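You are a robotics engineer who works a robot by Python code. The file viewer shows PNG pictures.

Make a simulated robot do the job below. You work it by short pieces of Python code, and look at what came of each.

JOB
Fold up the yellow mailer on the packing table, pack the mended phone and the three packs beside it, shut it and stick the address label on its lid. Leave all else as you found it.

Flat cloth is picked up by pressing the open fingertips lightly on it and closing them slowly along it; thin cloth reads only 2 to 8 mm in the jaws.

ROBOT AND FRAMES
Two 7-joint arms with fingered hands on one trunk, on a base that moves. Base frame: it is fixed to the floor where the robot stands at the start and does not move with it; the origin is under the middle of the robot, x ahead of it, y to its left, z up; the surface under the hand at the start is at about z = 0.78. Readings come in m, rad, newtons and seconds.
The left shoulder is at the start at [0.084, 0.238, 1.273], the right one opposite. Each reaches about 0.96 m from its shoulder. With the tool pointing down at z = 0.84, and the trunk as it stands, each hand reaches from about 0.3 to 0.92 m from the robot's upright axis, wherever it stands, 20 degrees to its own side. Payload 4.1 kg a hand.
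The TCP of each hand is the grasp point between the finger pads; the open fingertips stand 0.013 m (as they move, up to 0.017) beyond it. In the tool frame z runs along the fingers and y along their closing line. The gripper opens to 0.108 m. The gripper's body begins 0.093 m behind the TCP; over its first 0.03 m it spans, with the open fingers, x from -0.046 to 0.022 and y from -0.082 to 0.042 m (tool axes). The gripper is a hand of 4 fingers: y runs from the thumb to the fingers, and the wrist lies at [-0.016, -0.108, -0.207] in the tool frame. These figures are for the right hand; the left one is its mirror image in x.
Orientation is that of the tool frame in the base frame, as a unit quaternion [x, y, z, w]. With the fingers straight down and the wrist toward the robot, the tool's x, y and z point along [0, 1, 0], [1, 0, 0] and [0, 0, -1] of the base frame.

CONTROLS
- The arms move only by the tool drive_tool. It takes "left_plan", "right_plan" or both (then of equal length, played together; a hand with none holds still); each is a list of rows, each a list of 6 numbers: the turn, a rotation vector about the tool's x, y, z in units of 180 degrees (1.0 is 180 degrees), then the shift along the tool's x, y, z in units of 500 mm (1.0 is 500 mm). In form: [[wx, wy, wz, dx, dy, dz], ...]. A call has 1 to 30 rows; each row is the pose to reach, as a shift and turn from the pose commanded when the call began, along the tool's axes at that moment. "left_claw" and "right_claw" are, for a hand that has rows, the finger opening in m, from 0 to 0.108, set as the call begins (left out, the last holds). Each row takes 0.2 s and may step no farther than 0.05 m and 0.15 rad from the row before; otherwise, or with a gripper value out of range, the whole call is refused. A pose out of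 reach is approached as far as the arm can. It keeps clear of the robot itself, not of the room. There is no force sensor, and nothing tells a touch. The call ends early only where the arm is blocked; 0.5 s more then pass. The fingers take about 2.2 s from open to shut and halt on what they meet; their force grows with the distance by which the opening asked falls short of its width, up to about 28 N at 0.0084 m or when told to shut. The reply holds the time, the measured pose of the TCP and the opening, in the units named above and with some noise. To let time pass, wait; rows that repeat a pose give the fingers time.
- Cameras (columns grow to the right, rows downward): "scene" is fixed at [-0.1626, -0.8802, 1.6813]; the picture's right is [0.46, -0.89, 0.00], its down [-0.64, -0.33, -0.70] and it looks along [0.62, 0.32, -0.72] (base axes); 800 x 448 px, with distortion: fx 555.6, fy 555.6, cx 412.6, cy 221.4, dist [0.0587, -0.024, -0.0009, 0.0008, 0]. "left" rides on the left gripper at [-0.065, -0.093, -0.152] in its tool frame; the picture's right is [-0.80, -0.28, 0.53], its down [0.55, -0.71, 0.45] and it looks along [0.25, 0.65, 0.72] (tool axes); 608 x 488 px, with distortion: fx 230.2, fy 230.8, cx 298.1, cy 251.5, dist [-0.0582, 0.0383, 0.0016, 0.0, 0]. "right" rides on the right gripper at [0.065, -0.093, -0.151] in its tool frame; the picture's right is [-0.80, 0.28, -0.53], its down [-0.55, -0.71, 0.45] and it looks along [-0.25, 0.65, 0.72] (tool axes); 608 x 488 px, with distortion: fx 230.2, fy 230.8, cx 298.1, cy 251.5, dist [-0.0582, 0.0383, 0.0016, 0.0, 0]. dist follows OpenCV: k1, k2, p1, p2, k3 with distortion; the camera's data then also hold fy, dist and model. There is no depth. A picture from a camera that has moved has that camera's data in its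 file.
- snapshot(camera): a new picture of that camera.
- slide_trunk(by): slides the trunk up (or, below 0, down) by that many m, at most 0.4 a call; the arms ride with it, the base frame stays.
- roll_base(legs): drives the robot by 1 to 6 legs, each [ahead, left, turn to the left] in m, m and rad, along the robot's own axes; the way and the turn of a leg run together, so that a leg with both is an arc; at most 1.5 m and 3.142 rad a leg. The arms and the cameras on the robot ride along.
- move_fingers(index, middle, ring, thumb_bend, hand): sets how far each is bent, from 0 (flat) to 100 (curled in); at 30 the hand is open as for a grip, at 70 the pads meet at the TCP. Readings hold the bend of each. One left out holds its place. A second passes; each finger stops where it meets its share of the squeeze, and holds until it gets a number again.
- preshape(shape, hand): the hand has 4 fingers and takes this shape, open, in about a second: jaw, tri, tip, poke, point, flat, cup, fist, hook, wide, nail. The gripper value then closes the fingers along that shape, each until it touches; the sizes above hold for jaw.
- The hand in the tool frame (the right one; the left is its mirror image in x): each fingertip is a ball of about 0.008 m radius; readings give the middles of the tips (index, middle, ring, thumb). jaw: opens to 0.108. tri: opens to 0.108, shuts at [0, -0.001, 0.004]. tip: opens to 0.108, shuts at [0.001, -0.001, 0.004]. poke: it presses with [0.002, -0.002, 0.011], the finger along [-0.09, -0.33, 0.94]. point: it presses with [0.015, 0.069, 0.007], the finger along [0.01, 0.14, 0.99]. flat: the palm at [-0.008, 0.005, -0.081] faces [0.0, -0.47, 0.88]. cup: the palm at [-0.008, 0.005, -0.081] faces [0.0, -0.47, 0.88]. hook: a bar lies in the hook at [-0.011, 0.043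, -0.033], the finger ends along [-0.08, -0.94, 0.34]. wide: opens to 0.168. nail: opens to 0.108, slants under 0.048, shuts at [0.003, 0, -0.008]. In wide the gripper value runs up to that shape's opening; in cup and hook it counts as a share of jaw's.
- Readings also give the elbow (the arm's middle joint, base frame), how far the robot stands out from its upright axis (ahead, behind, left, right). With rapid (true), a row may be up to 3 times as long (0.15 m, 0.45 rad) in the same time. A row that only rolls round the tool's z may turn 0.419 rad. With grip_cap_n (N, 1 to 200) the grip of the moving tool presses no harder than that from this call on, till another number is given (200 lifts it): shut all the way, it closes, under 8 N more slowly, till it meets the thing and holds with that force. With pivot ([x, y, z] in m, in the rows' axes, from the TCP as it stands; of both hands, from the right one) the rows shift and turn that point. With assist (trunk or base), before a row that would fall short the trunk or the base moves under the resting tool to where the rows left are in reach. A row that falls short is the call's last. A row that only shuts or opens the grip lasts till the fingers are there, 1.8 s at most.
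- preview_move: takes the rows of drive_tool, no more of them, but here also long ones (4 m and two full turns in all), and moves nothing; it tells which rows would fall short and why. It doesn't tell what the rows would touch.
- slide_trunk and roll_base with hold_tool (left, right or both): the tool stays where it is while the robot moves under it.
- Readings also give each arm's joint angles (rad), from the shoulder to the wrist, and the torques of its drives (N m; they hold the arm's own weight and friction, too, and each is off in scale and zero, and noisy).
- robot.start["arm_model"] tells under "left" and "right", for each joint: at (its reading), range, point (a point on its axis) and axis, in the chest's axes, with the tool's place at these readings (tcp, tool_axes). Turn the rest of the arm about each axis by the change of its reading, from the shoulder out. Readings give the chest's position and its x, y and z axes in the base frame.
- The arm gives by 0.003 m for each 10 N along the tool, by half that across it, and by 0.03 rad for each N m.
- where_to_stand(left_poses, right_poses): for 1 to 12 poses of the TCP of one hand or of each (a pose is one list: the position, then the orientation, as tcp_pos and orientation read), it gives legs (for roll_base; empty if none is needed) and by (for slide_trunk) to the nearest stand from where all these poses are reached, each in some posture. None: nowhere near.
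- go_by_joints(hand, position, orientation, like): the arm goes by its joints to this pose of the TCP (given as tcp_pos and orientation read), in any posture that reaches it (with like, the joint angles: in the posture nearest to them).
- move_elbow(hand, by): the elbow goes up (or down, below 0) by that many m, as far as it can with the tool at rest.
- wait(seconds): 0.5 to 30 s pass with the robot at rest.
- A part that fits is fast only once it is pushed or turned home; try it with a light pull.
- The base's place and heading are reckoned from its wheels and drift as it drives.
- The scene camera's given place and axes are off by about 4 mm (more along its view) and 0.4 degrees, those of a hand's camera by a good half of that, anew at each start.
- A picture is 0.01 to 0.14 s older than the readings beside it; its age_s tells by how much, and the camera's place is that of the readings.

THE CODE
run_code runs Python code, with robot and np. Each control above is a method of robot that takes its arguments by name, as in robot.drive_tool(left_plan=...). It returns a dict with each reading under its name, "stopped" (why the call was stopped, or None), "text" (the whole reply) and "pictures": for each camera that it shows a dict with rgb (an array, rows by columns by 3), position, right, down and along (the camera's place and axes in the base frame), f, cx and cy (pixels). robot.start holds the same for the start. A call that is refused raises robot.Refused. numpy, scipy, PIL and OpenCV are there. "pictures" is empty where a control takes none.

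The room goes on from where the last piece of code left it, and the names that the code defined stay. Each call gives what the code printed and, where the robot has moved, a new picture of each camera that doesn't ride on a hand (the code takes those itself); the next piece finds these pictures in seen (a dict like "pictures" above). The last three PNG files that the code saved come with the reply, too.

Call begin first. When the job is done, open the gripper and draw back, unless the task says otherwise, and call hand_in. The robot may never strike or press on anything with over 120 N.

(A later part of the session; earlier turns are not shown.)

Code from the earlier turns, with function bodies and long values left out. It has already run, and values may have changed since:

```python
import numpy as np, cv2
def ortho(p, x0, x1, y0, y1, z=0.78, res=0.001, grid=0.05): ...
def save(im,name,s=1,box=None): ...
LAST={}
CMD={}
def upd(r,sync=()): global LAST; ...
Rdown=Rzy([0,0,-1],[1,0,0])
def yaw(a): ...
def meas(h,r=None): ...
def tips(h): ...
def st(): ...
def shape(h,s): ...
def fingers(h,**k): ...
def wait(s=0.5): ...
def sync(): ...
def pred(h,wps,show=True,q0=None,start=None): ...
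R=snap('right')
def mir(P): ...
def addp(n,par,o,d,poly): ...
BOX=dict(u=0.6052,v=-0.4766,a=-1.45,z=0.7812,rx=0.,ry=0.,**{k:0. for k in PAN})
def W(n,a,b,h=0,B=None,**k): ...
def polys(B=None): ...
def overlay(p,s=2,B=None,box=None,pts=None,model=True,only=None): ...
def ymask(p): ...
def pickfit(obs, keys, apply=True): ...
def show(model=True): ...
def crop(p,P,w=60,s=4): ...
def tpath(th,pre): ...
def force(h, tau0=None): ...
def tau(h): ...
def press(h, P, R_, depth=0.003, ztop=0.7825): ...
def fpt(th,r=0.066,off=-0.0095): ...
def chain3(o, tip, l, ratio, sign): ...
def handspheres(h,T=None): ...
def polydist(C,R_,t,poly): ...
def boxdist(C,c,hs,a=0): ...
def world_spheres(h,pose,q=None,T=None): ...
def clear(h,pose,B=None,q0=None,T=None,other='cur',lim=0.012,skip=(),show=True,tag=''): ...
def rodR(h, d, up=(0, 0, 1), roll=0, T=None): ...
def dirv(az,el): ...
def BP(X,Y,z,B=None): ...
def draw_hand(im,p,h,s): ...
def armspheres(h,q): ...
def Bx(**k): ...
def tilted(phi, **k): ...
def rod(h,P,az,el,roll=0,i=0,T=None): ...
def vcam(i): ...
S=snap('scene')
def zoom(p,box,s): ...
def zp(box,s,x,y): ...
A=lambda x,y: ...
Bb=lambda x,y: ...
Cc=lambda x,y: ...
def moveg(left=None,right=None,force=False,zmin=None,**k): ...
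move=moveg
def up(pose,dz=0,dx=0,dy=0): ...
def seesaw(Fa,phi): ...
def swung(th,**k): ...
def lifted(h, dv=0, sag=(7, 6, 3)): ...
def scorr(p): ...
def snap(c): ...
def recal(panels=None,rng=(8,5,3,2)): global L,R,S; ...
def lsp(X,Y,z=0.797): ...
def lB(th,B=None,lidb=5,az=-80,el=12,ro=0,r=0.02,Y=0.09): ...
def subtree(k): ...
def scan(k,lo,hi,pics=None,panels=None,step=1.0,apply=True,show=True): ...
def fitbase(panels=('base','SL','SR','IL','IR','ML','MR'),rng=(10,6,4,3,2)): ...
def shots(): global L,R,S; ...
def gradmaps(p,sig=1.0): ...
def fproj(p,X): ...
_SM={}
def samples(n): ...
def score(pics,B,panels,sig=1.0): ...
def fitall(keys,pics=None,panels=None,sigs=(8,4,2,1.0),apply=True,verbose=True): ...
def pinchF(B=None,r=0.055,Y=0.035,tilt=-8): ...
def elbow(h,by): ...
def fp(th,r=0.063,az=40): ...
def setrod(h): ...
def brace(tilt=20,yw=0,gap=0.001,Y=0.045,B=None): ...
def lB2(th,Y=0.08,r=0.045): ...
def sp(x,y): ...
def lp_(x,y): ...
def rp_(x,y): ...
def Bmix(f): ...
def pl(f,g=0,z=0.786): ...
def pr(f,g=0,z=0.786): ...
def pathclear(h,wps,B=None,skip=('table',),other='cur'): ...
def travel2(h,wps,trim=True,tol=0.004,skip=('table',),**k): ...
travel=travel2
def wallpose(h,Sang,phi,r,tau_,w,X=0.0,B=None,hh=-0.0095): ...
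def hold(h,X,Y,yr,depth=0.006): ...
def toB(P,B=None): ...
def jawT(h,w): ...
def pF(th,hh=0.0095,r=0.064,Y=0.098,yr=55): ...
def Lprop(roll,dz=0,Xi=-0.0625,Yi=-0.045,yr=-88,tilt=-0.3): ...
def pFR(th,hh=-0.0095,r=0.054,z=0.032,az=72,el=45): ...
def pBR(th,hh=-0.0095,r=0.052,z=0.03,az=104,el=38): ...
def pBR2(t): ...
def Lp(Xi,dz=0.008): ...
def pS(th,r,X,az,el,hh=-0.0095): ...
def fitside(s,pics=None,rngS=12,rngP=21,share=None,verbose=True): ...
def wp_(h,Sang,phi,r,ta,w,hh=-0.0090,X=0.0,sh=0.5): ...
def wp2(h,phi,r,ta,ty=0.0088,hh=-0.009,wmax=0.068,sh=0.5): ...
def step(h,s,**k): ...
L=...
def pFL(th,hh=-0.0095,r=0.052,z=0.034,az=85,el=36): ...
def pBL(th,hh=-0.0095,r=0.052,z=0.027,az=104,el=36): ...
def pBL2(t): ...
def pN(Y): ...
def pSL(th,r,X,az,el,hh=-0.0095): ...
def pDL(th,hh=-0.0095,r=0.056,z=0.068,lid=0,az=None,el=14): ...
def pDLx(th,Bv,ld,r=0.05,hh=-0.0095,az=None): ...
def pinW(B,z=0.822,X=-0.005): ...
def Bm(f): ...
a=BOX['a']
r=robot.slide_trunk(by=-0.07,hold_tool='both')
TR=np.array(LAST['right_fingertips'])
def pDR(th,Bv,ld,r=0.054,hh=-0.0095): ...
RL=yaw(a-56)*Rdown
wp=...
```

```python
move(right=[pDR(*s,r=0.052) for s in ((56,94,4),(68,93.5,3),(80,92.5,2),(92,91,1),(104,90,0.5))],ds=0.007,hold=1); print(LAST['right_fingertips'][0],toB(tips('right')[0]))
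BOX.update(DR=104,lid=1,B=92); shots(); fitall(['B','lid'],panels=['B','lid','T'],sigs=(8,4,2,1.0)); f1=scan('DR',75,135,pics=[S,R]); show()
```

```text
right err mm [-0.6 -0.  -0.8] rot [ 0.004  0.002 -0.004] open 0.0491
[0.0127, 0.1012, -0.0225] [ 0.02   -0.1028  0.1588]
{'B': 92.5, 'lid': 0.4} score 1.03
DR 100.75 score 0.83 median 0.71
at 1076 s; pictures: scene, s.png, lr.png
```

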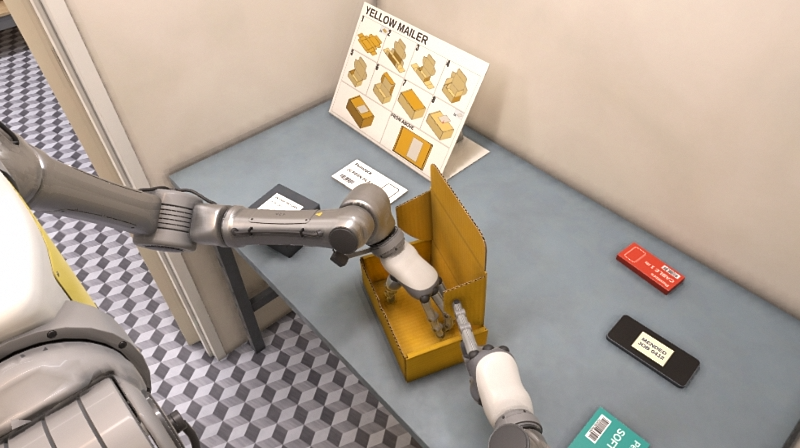

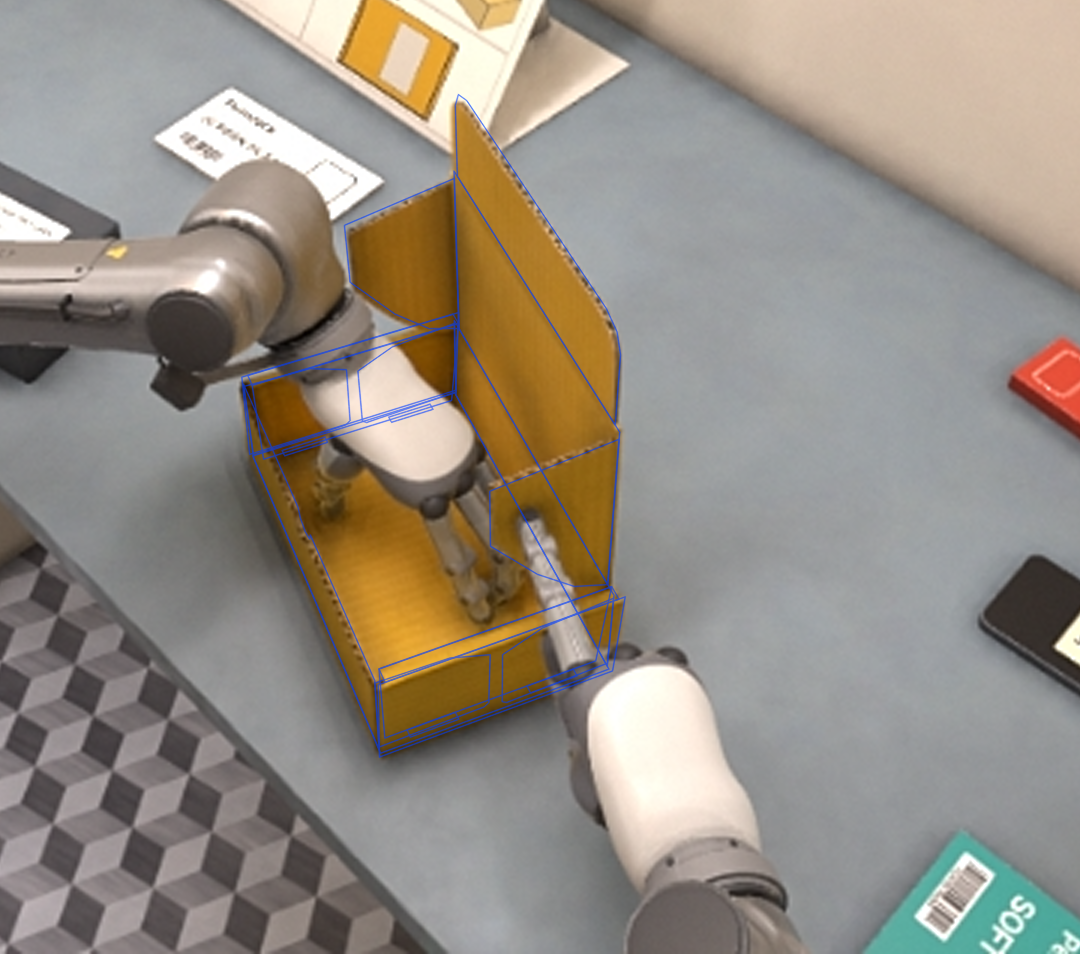

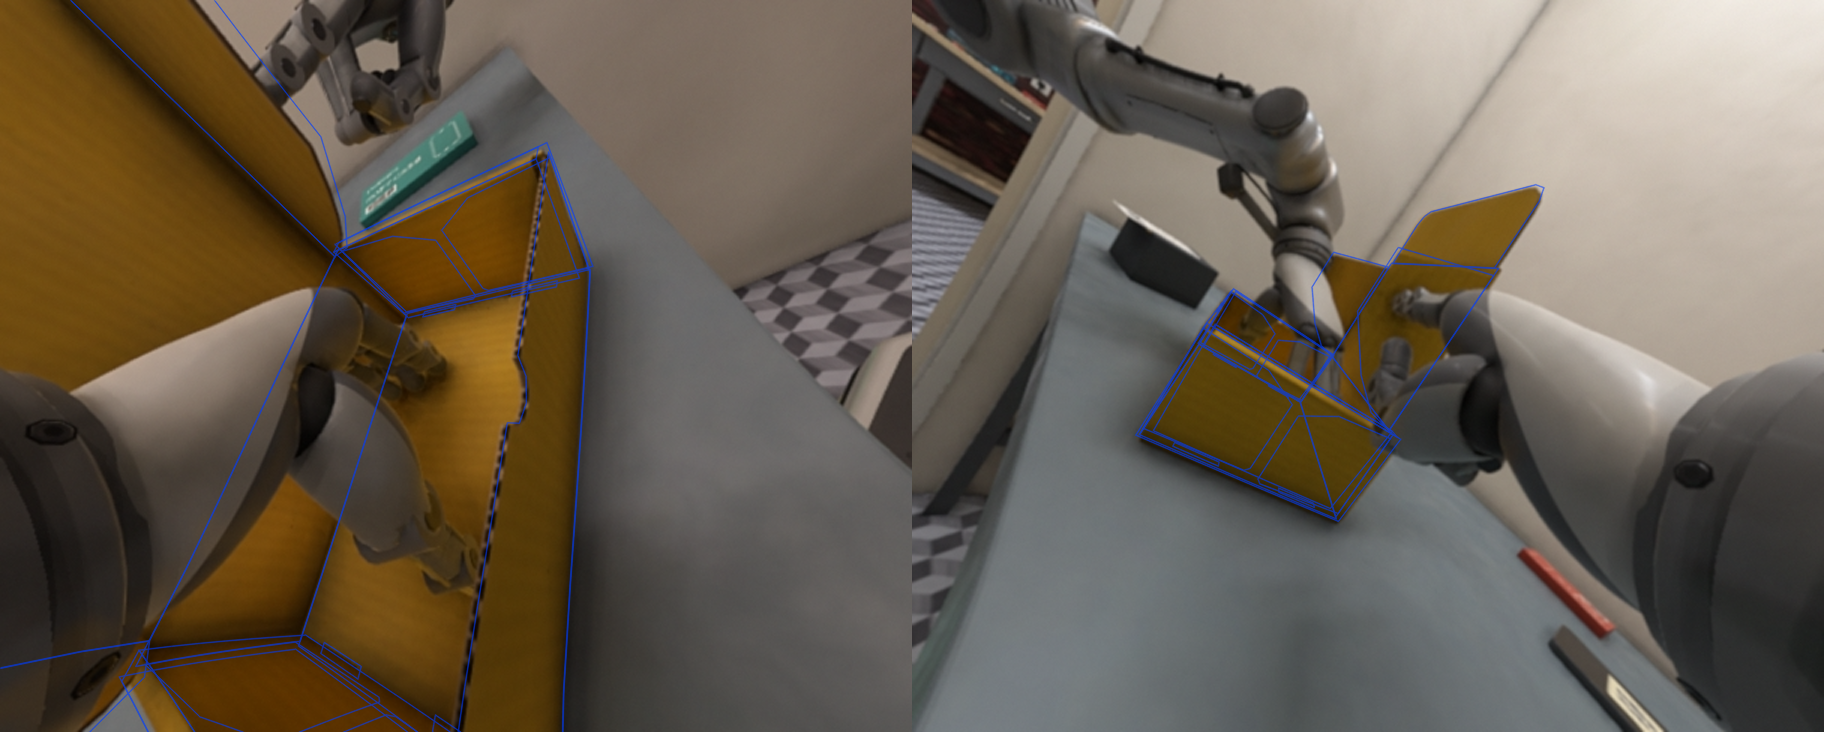

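```python
move(right=[pDR(*s,r=0.05) for s in ((112,89.5,0),(120,88.5,-0.5))],ds=0.006,hold=1); print(LAST['right_fingertips'][0],toB(tips('right')[0]))
BOX.update(DR=119); shots(); fitall(['B','lid'],panels=['B','lid','T'],sigs=(4,2,1.0)); f1=scan('DR',95,140); save(np.hstack([overlay(S,2,box=(340,150,620,420)),overlay(L,2,box=(0,0,300,270))]),'z')
move(right=[pDR(t,88,0,r=0.05) for t in (105,90,75,60)],ds=0.006,hold=3)
BOX.update(DR=83); shots(); fitall(['B','lid'],panels=['B','lid','T'],sigs=(4,2,1.0)); scan('DR',55,110); show()
```

```text
right err mm [-1.1 -0.8  0.3] rot [0.006 0.004 0.002] open 0.0491
[0.0127, 0.1012, -0.0225] [ 0.0296 -0.0904  0.162 ]
{'B': 90.3, 'lid': 0.3} score 1.16
DR 121.25 score 1.51 median 0.67
right err mm [-0.3 -0.7 -0.6] rot [ 0.005  0.003 -0.005] open 0.0503
{'B': 89.6, 'lid': 0.3} score 1.06
DR 80.5 score 1.81 median 0.97
at 1080 s; pictures: scene, z.png, s.png, lr.png
```

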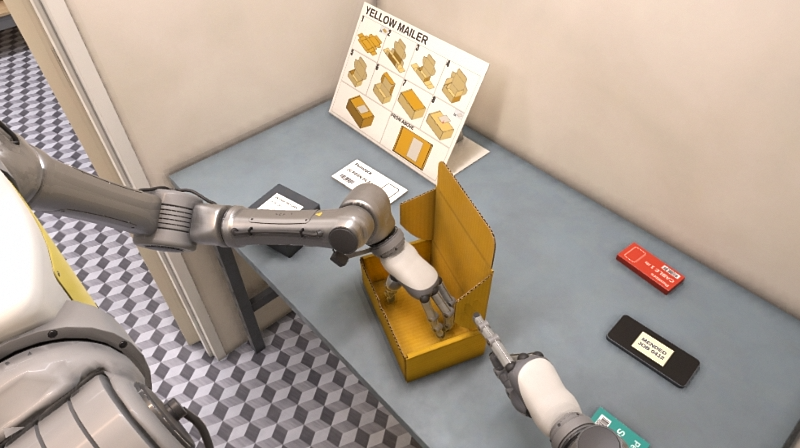

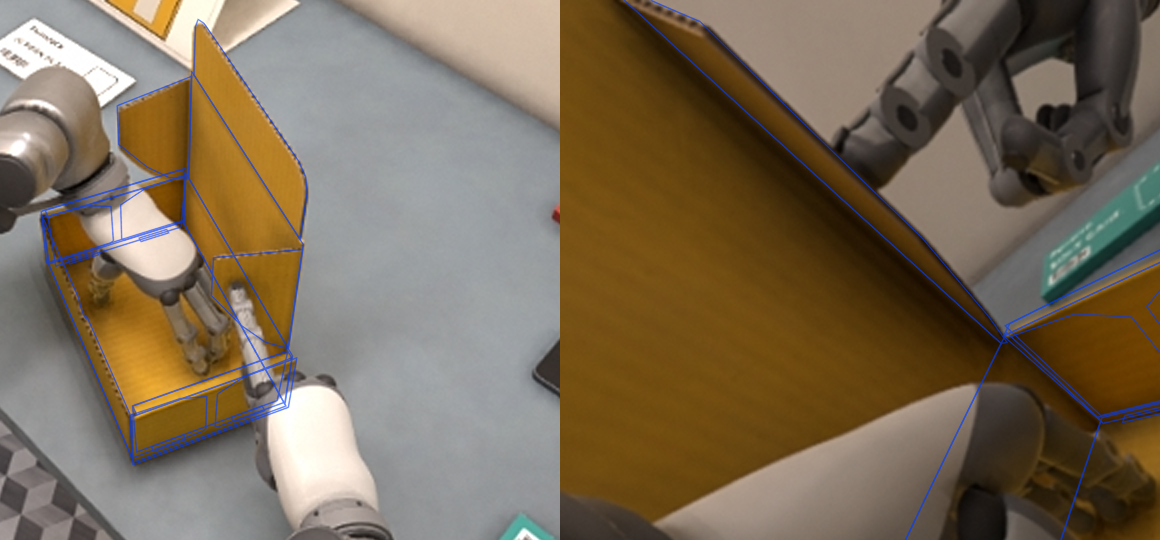

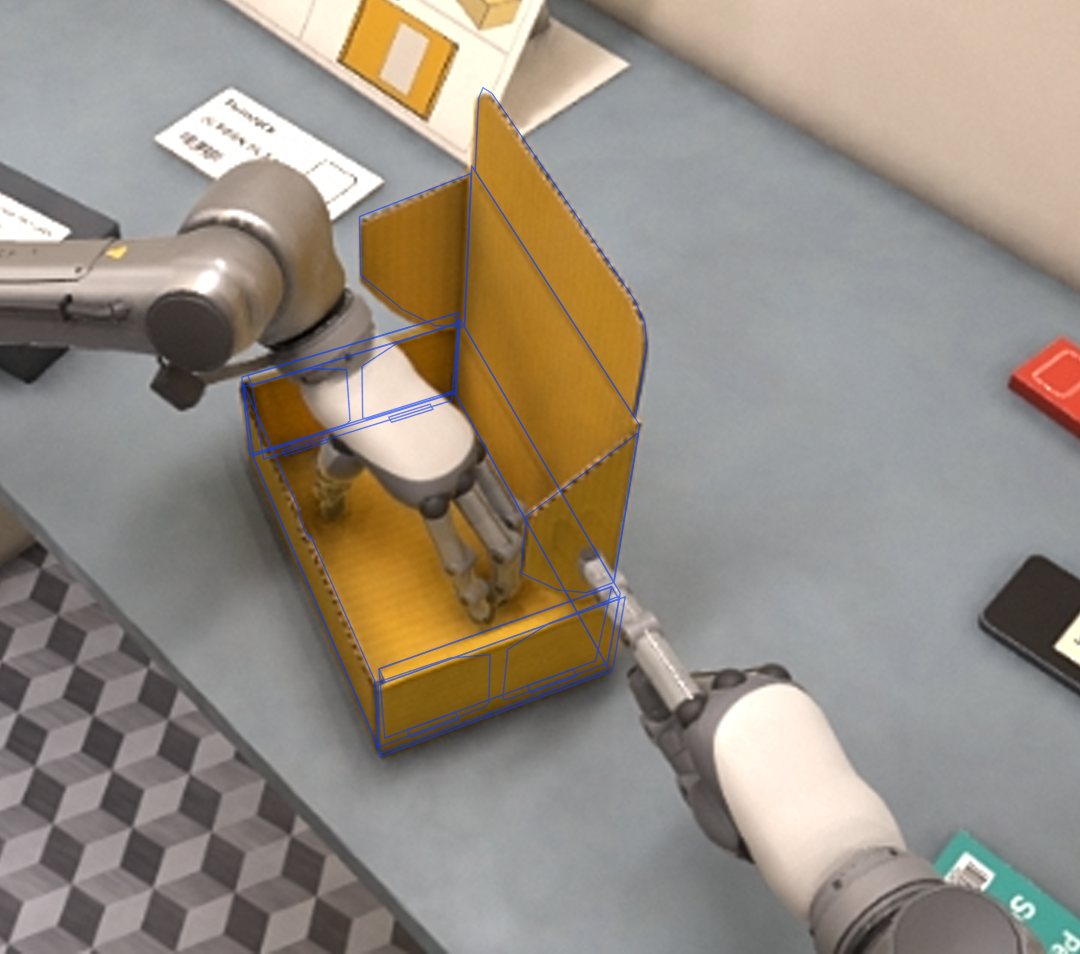

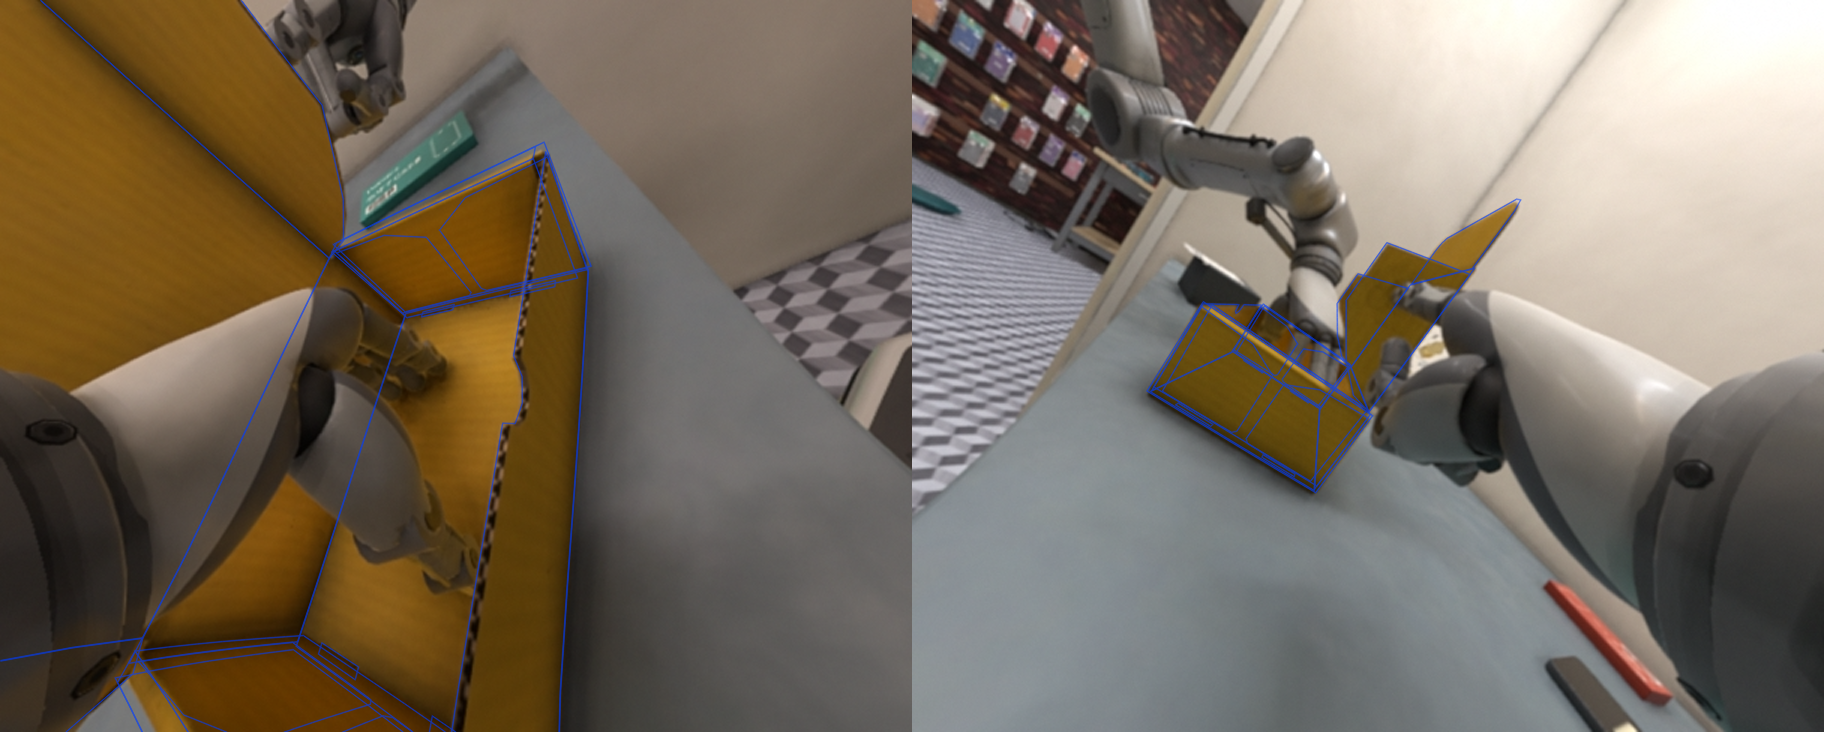

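```python
def pT(Bv,ld,hh=0.0095): return rod('right',W('T',0.04,-0.055,hh,B=Bx(B=Bv,lid=ld)),a+40,25,T=TR)
wp=[rod('right',BP(0.0,-0.20,0.97),a+80,20,T=TR),rod('right',BP(0.0,-0.14,1.06),a+55,25,T=TR),pT(89.6,0.3,0.03),pT(89.6,0.3,0.015)]
print(pathclear('right',wp)); pred('right',wp)
for s in ((89.6,0.3),(84,-12)): clear('right',pT(*s),Bx(B=s[0],lid=s[1]),lim=0.02)
travel('right',wp,trim=False)
move(right=[pT(*s) for s in ((89.6,0.3),(85,-2),(84,-7),(84,-12))],ds=0.01,hold=2)
BOX.update(B=84,lid=-11); shots(); fitall(['B','lid','T'],panels=['B','lid','T','DL','DR'],sigs=(8,4,2,1.0))
move(right=[pT(88,0,0.02)],ds=0.012,hold=2)
BOX.update(B=85,lid=-5); shots(); fitall(['B','lid','T'],panels=['B','lid','T','DL','DR'],sigs=(8,4,2,1.0)); fitall(['DL','DR'],sigs=(2,1.0)); show()
```

```text
(np.float64(-0.027968549942841245), 'wallR', 'elbow', array([ 0.466, -0.646,  1.004]))
right pred q [ 0.14  0.68 -0.67  2.37 -0.12 -1.07  0.8 ] ikerr 0.0001 marg 0.00 elbV -0.98 elbZmin 0.93
 right ik 0.000 marg 0.13 elb [ 0.11 -0.61  0.9 ] | T-indexD -2
 right ik 0.000 marg 0.28 elb [ 0.16 -0.65  0.91] | T-indexD 3, DR-thumbM 20
Traceback (most recent call last):
  File "code148", line 5, in <module>
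    travel('right',wp,trim=False)
    ~~~~~~^^^^^^^^^^^^^^^^^^^^^^^
RuntimeError: path not clear: right (np.float64(-0.027968549942841245), 'wallR', 'elbow', array([ 0.466, -0.646,  1.004]))
at 1080 s; pictures: none, as the robot has not moved
```

```python
def pE(X,Y=-0.098,z=0.172): return rod('right',BP(X,Y,0.7812+z),a+84,12,T=TR)
wp=[pE(-0.015,-0.17),pE(-0.02)]
print(pathclear('right',wp)); pred('right',wp)
travel('right',wp,trim=False)
move(right=[pE(0.0),pE(0.018,z=0.178),pE(0.036,z=0.184)],ds=0.007,hold=2); print(LAST['right_fingertips'][0],toB(tips('right')[0]))
BOX.update(B=84,lid=-10); shots(); fitall(['B','lid'],panels=['B','lid','T','DL','DR'],sigs=(8,4,2,1.0))
move(right=[pE(-0.01)],ds=0.01,hold=2)
BOX.update(B=85,lid=-5); shots(); fitall(['B','lid'],panels=['B','lid','T','DL','DR'],sigs=(8,4,2,1.0)); fitall(['DL','DR'],sigs=(2,1.0)); show()
```

```text
(np.float64(0.018008553792588426), 'DR', 'indexD', array([ 0.538, -0.675,  0.862]))
right pred q [-0.09  0.33  0.12  2.04  1.52 -1.18 -1.04] ikerr 0.0000 marg 0.47 elbV -0.82 elbZmin 0.92
right err mm [ 0.2 -0.8 -1.1] rot [-0.    -0.001 -0.005] open 0.0513
[0.019, 0.1045, -0.0265] [ 0.0292 -0.0958  0.2015]
{'B': 86.7, 'lid': -7.6} score 1.07
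right err mm [-1.3 -1.3 -1.7] rot [-0.    -0.001 -0.005] open 0.0518
{'B': 85.7, 'lid': -4.0} score 1.11
{'DL': 84.4, 'DR': 81.7} score 1.18
at 1086 s; pictures: scene, s.png, lr.png
```

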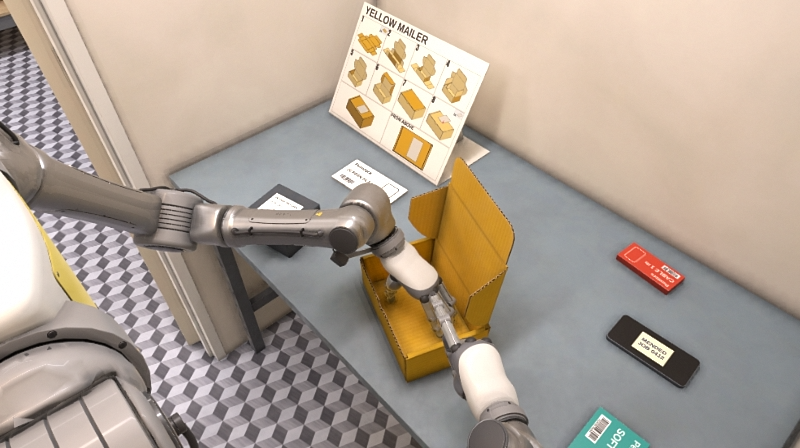

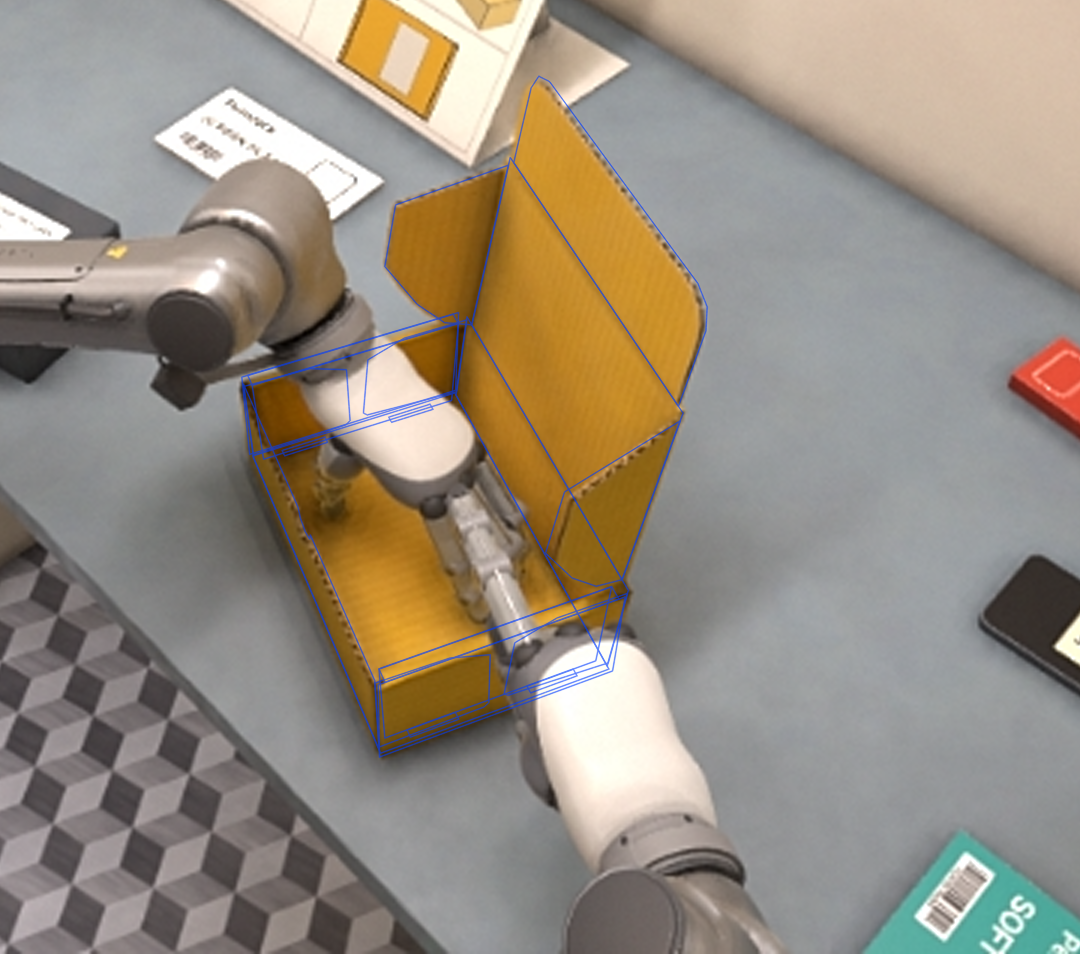

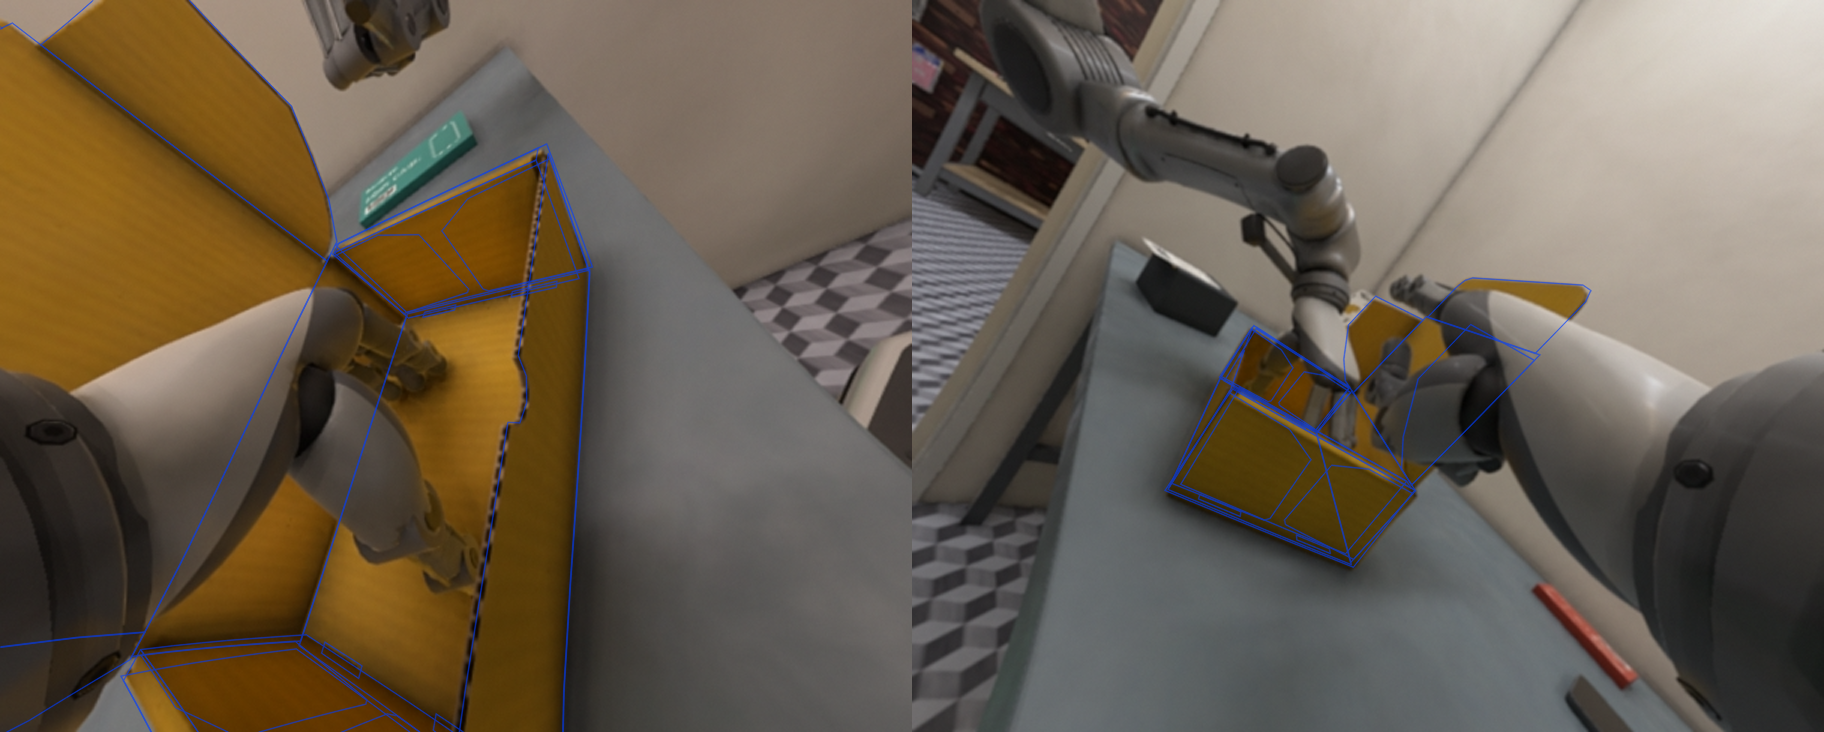

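```python
travel('right',[pE(-0.03,-0.19)],trim=False)
travel('right',[(np.array([0.50,-0.76,0.92]),yaw(45)*Rdown)],trim=False); shape('right','jaw')
move(left=up(CMD['left'],0.02),quiet=True)
travel('left',[(BP(-0.014,0.0,0.90),yaw(a-52)*Rdown),(BP(-0.09,0.05,0.93),yaw(a-30)*Rdown),(np.array([0.56,-0.22,0.95]),yaw(-20)*Rdown),(np.array([0.745,-0.13,0.88]),yaw(0)*Rdown)])
shots(); st()
save(np.hstack([ortho(L,0.68,0.86,-0.24,0.01,z=0.783,res=0.0003,grid=0.02),ortho(S,0.68,0.86,-0.24,0.01,z=0.783,res=0.0003,grid=0.02)]),'z'); save(np.hstack([L['rgb'],R['rgb']]),'lr',1.5)
```

```text
left [ 0.7469 -0.1305  0.8802] z [ 0.  0. -1.] y [1. 0. 0.] open 0.1061 q [ 0.53  0.44 -0.34  1.54  0.31 -1.29  0.48] elb [ 0.31 -0.04  1.  ]
right [ 0.4991 -0.7605  0.919 ] z [-0.01 -0.   -1.  ] y [ 0.71  0.71 -0.  ] open 0.1027 q [ 0.05  0.68  0.04  2.2   1.04 -1.51 -0.31] elb [ 0.12 -0.89  0.98]
base [ 0.011 -0.41  -0.637] chestz 1.2823 t 1104.2
at 1104 s; pictures: scene, z.png, lr.png
```

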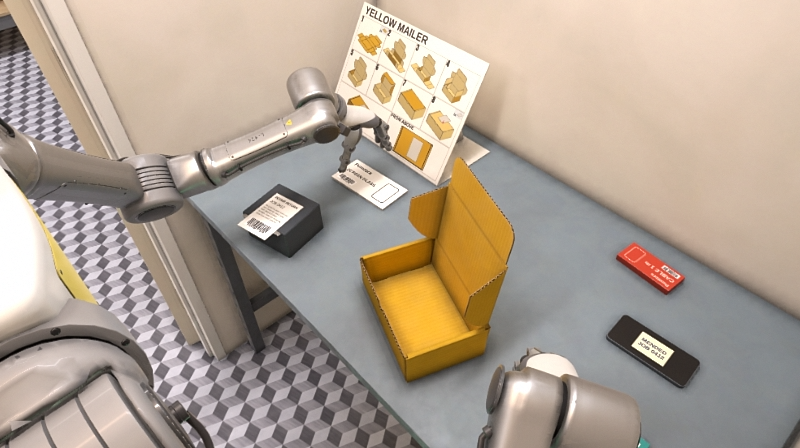

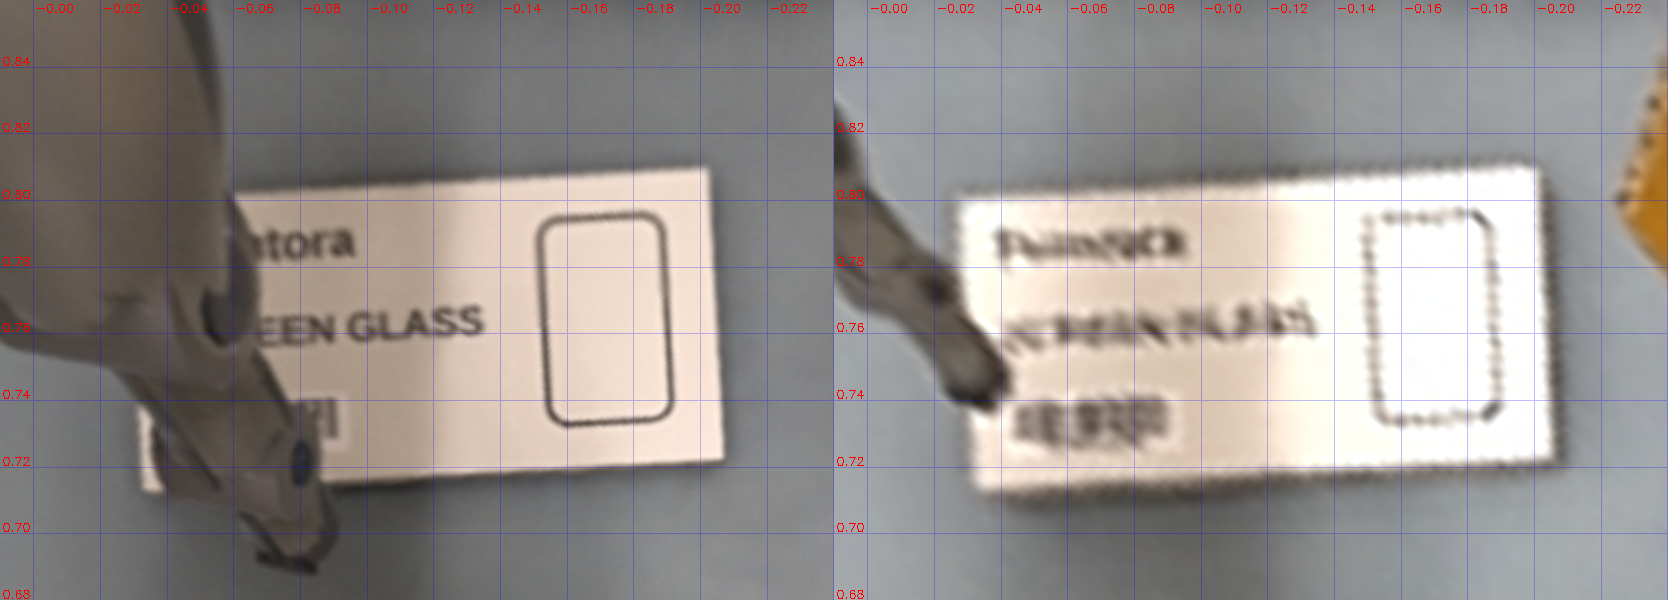

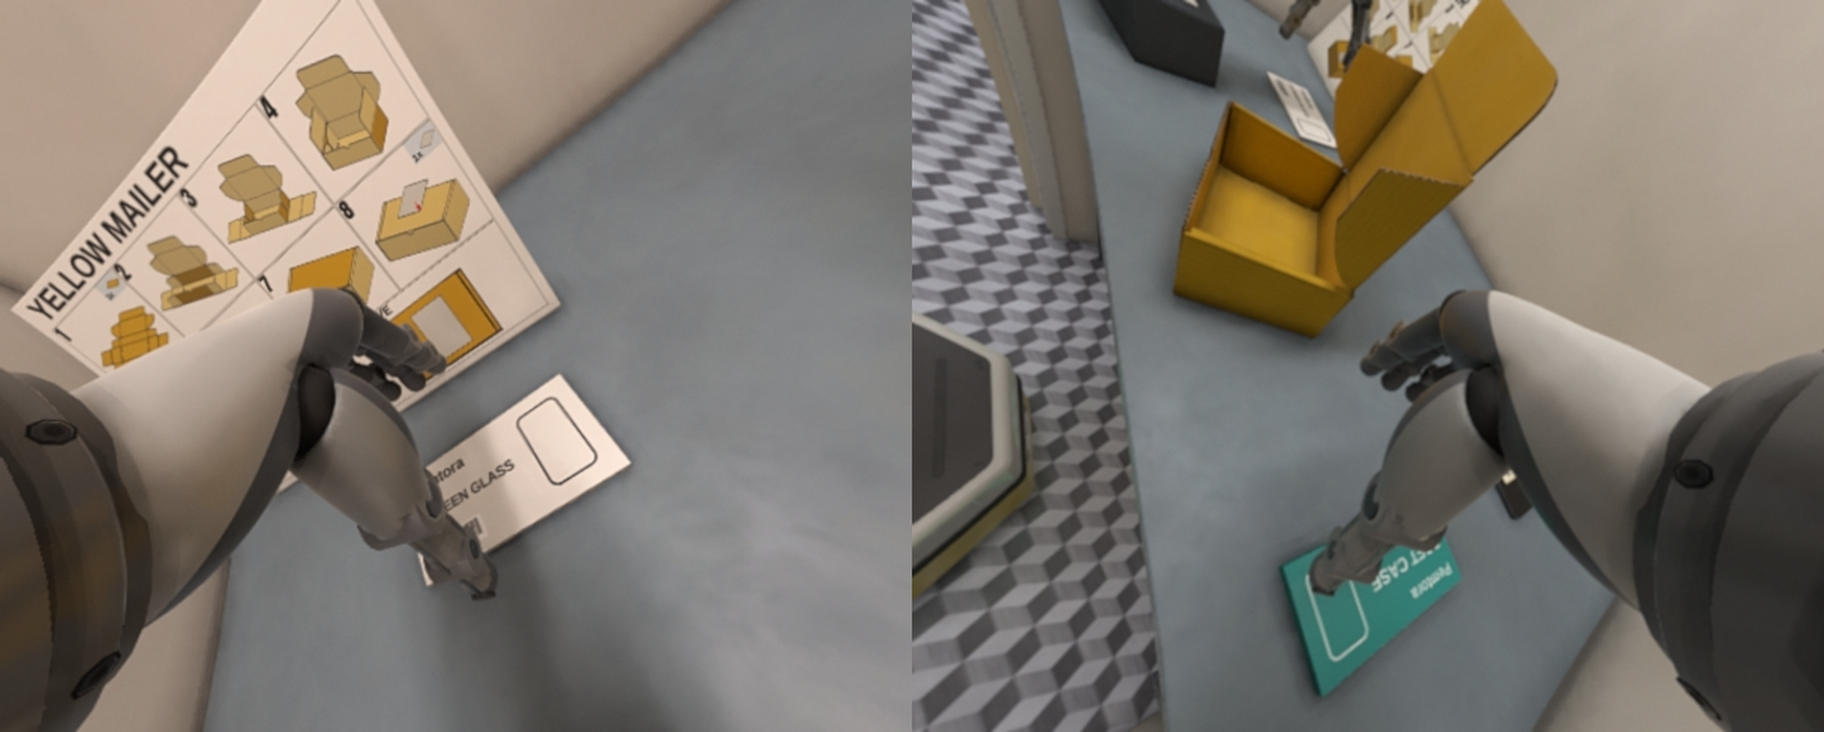

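```python
sync(); st(); shots()
save(S,'s',2); save(np.hstack([L['rgb'],R['rgb']]),'lr',1.5)
```

```text
left [ 0.7468 -0.1305  0.8802] z [ 0.  0. -1.] y [1. 0. 0.] open 0.1061 q [ 0.53  0.44 -0.34  1.54  0.31 -1.29  0.48] elb [ 0.31 -0.04  1.  ]
right [ 0.499  -0.7605  0.919 ] z [-0.01 -0.   -1.  ] y [ 0.71  0.71 -0.  ] open 0.1027 q [ 0.05  0.68  0.04  2.2   1.04 -1.51 -0.31] elb [ 0.12 -0.89  0.98]
base [ 0.011 -0.41  -0.637] chestz 1.2823 t 1104.7
at 1105 s; pictures: scene, s.png, lr.png
```

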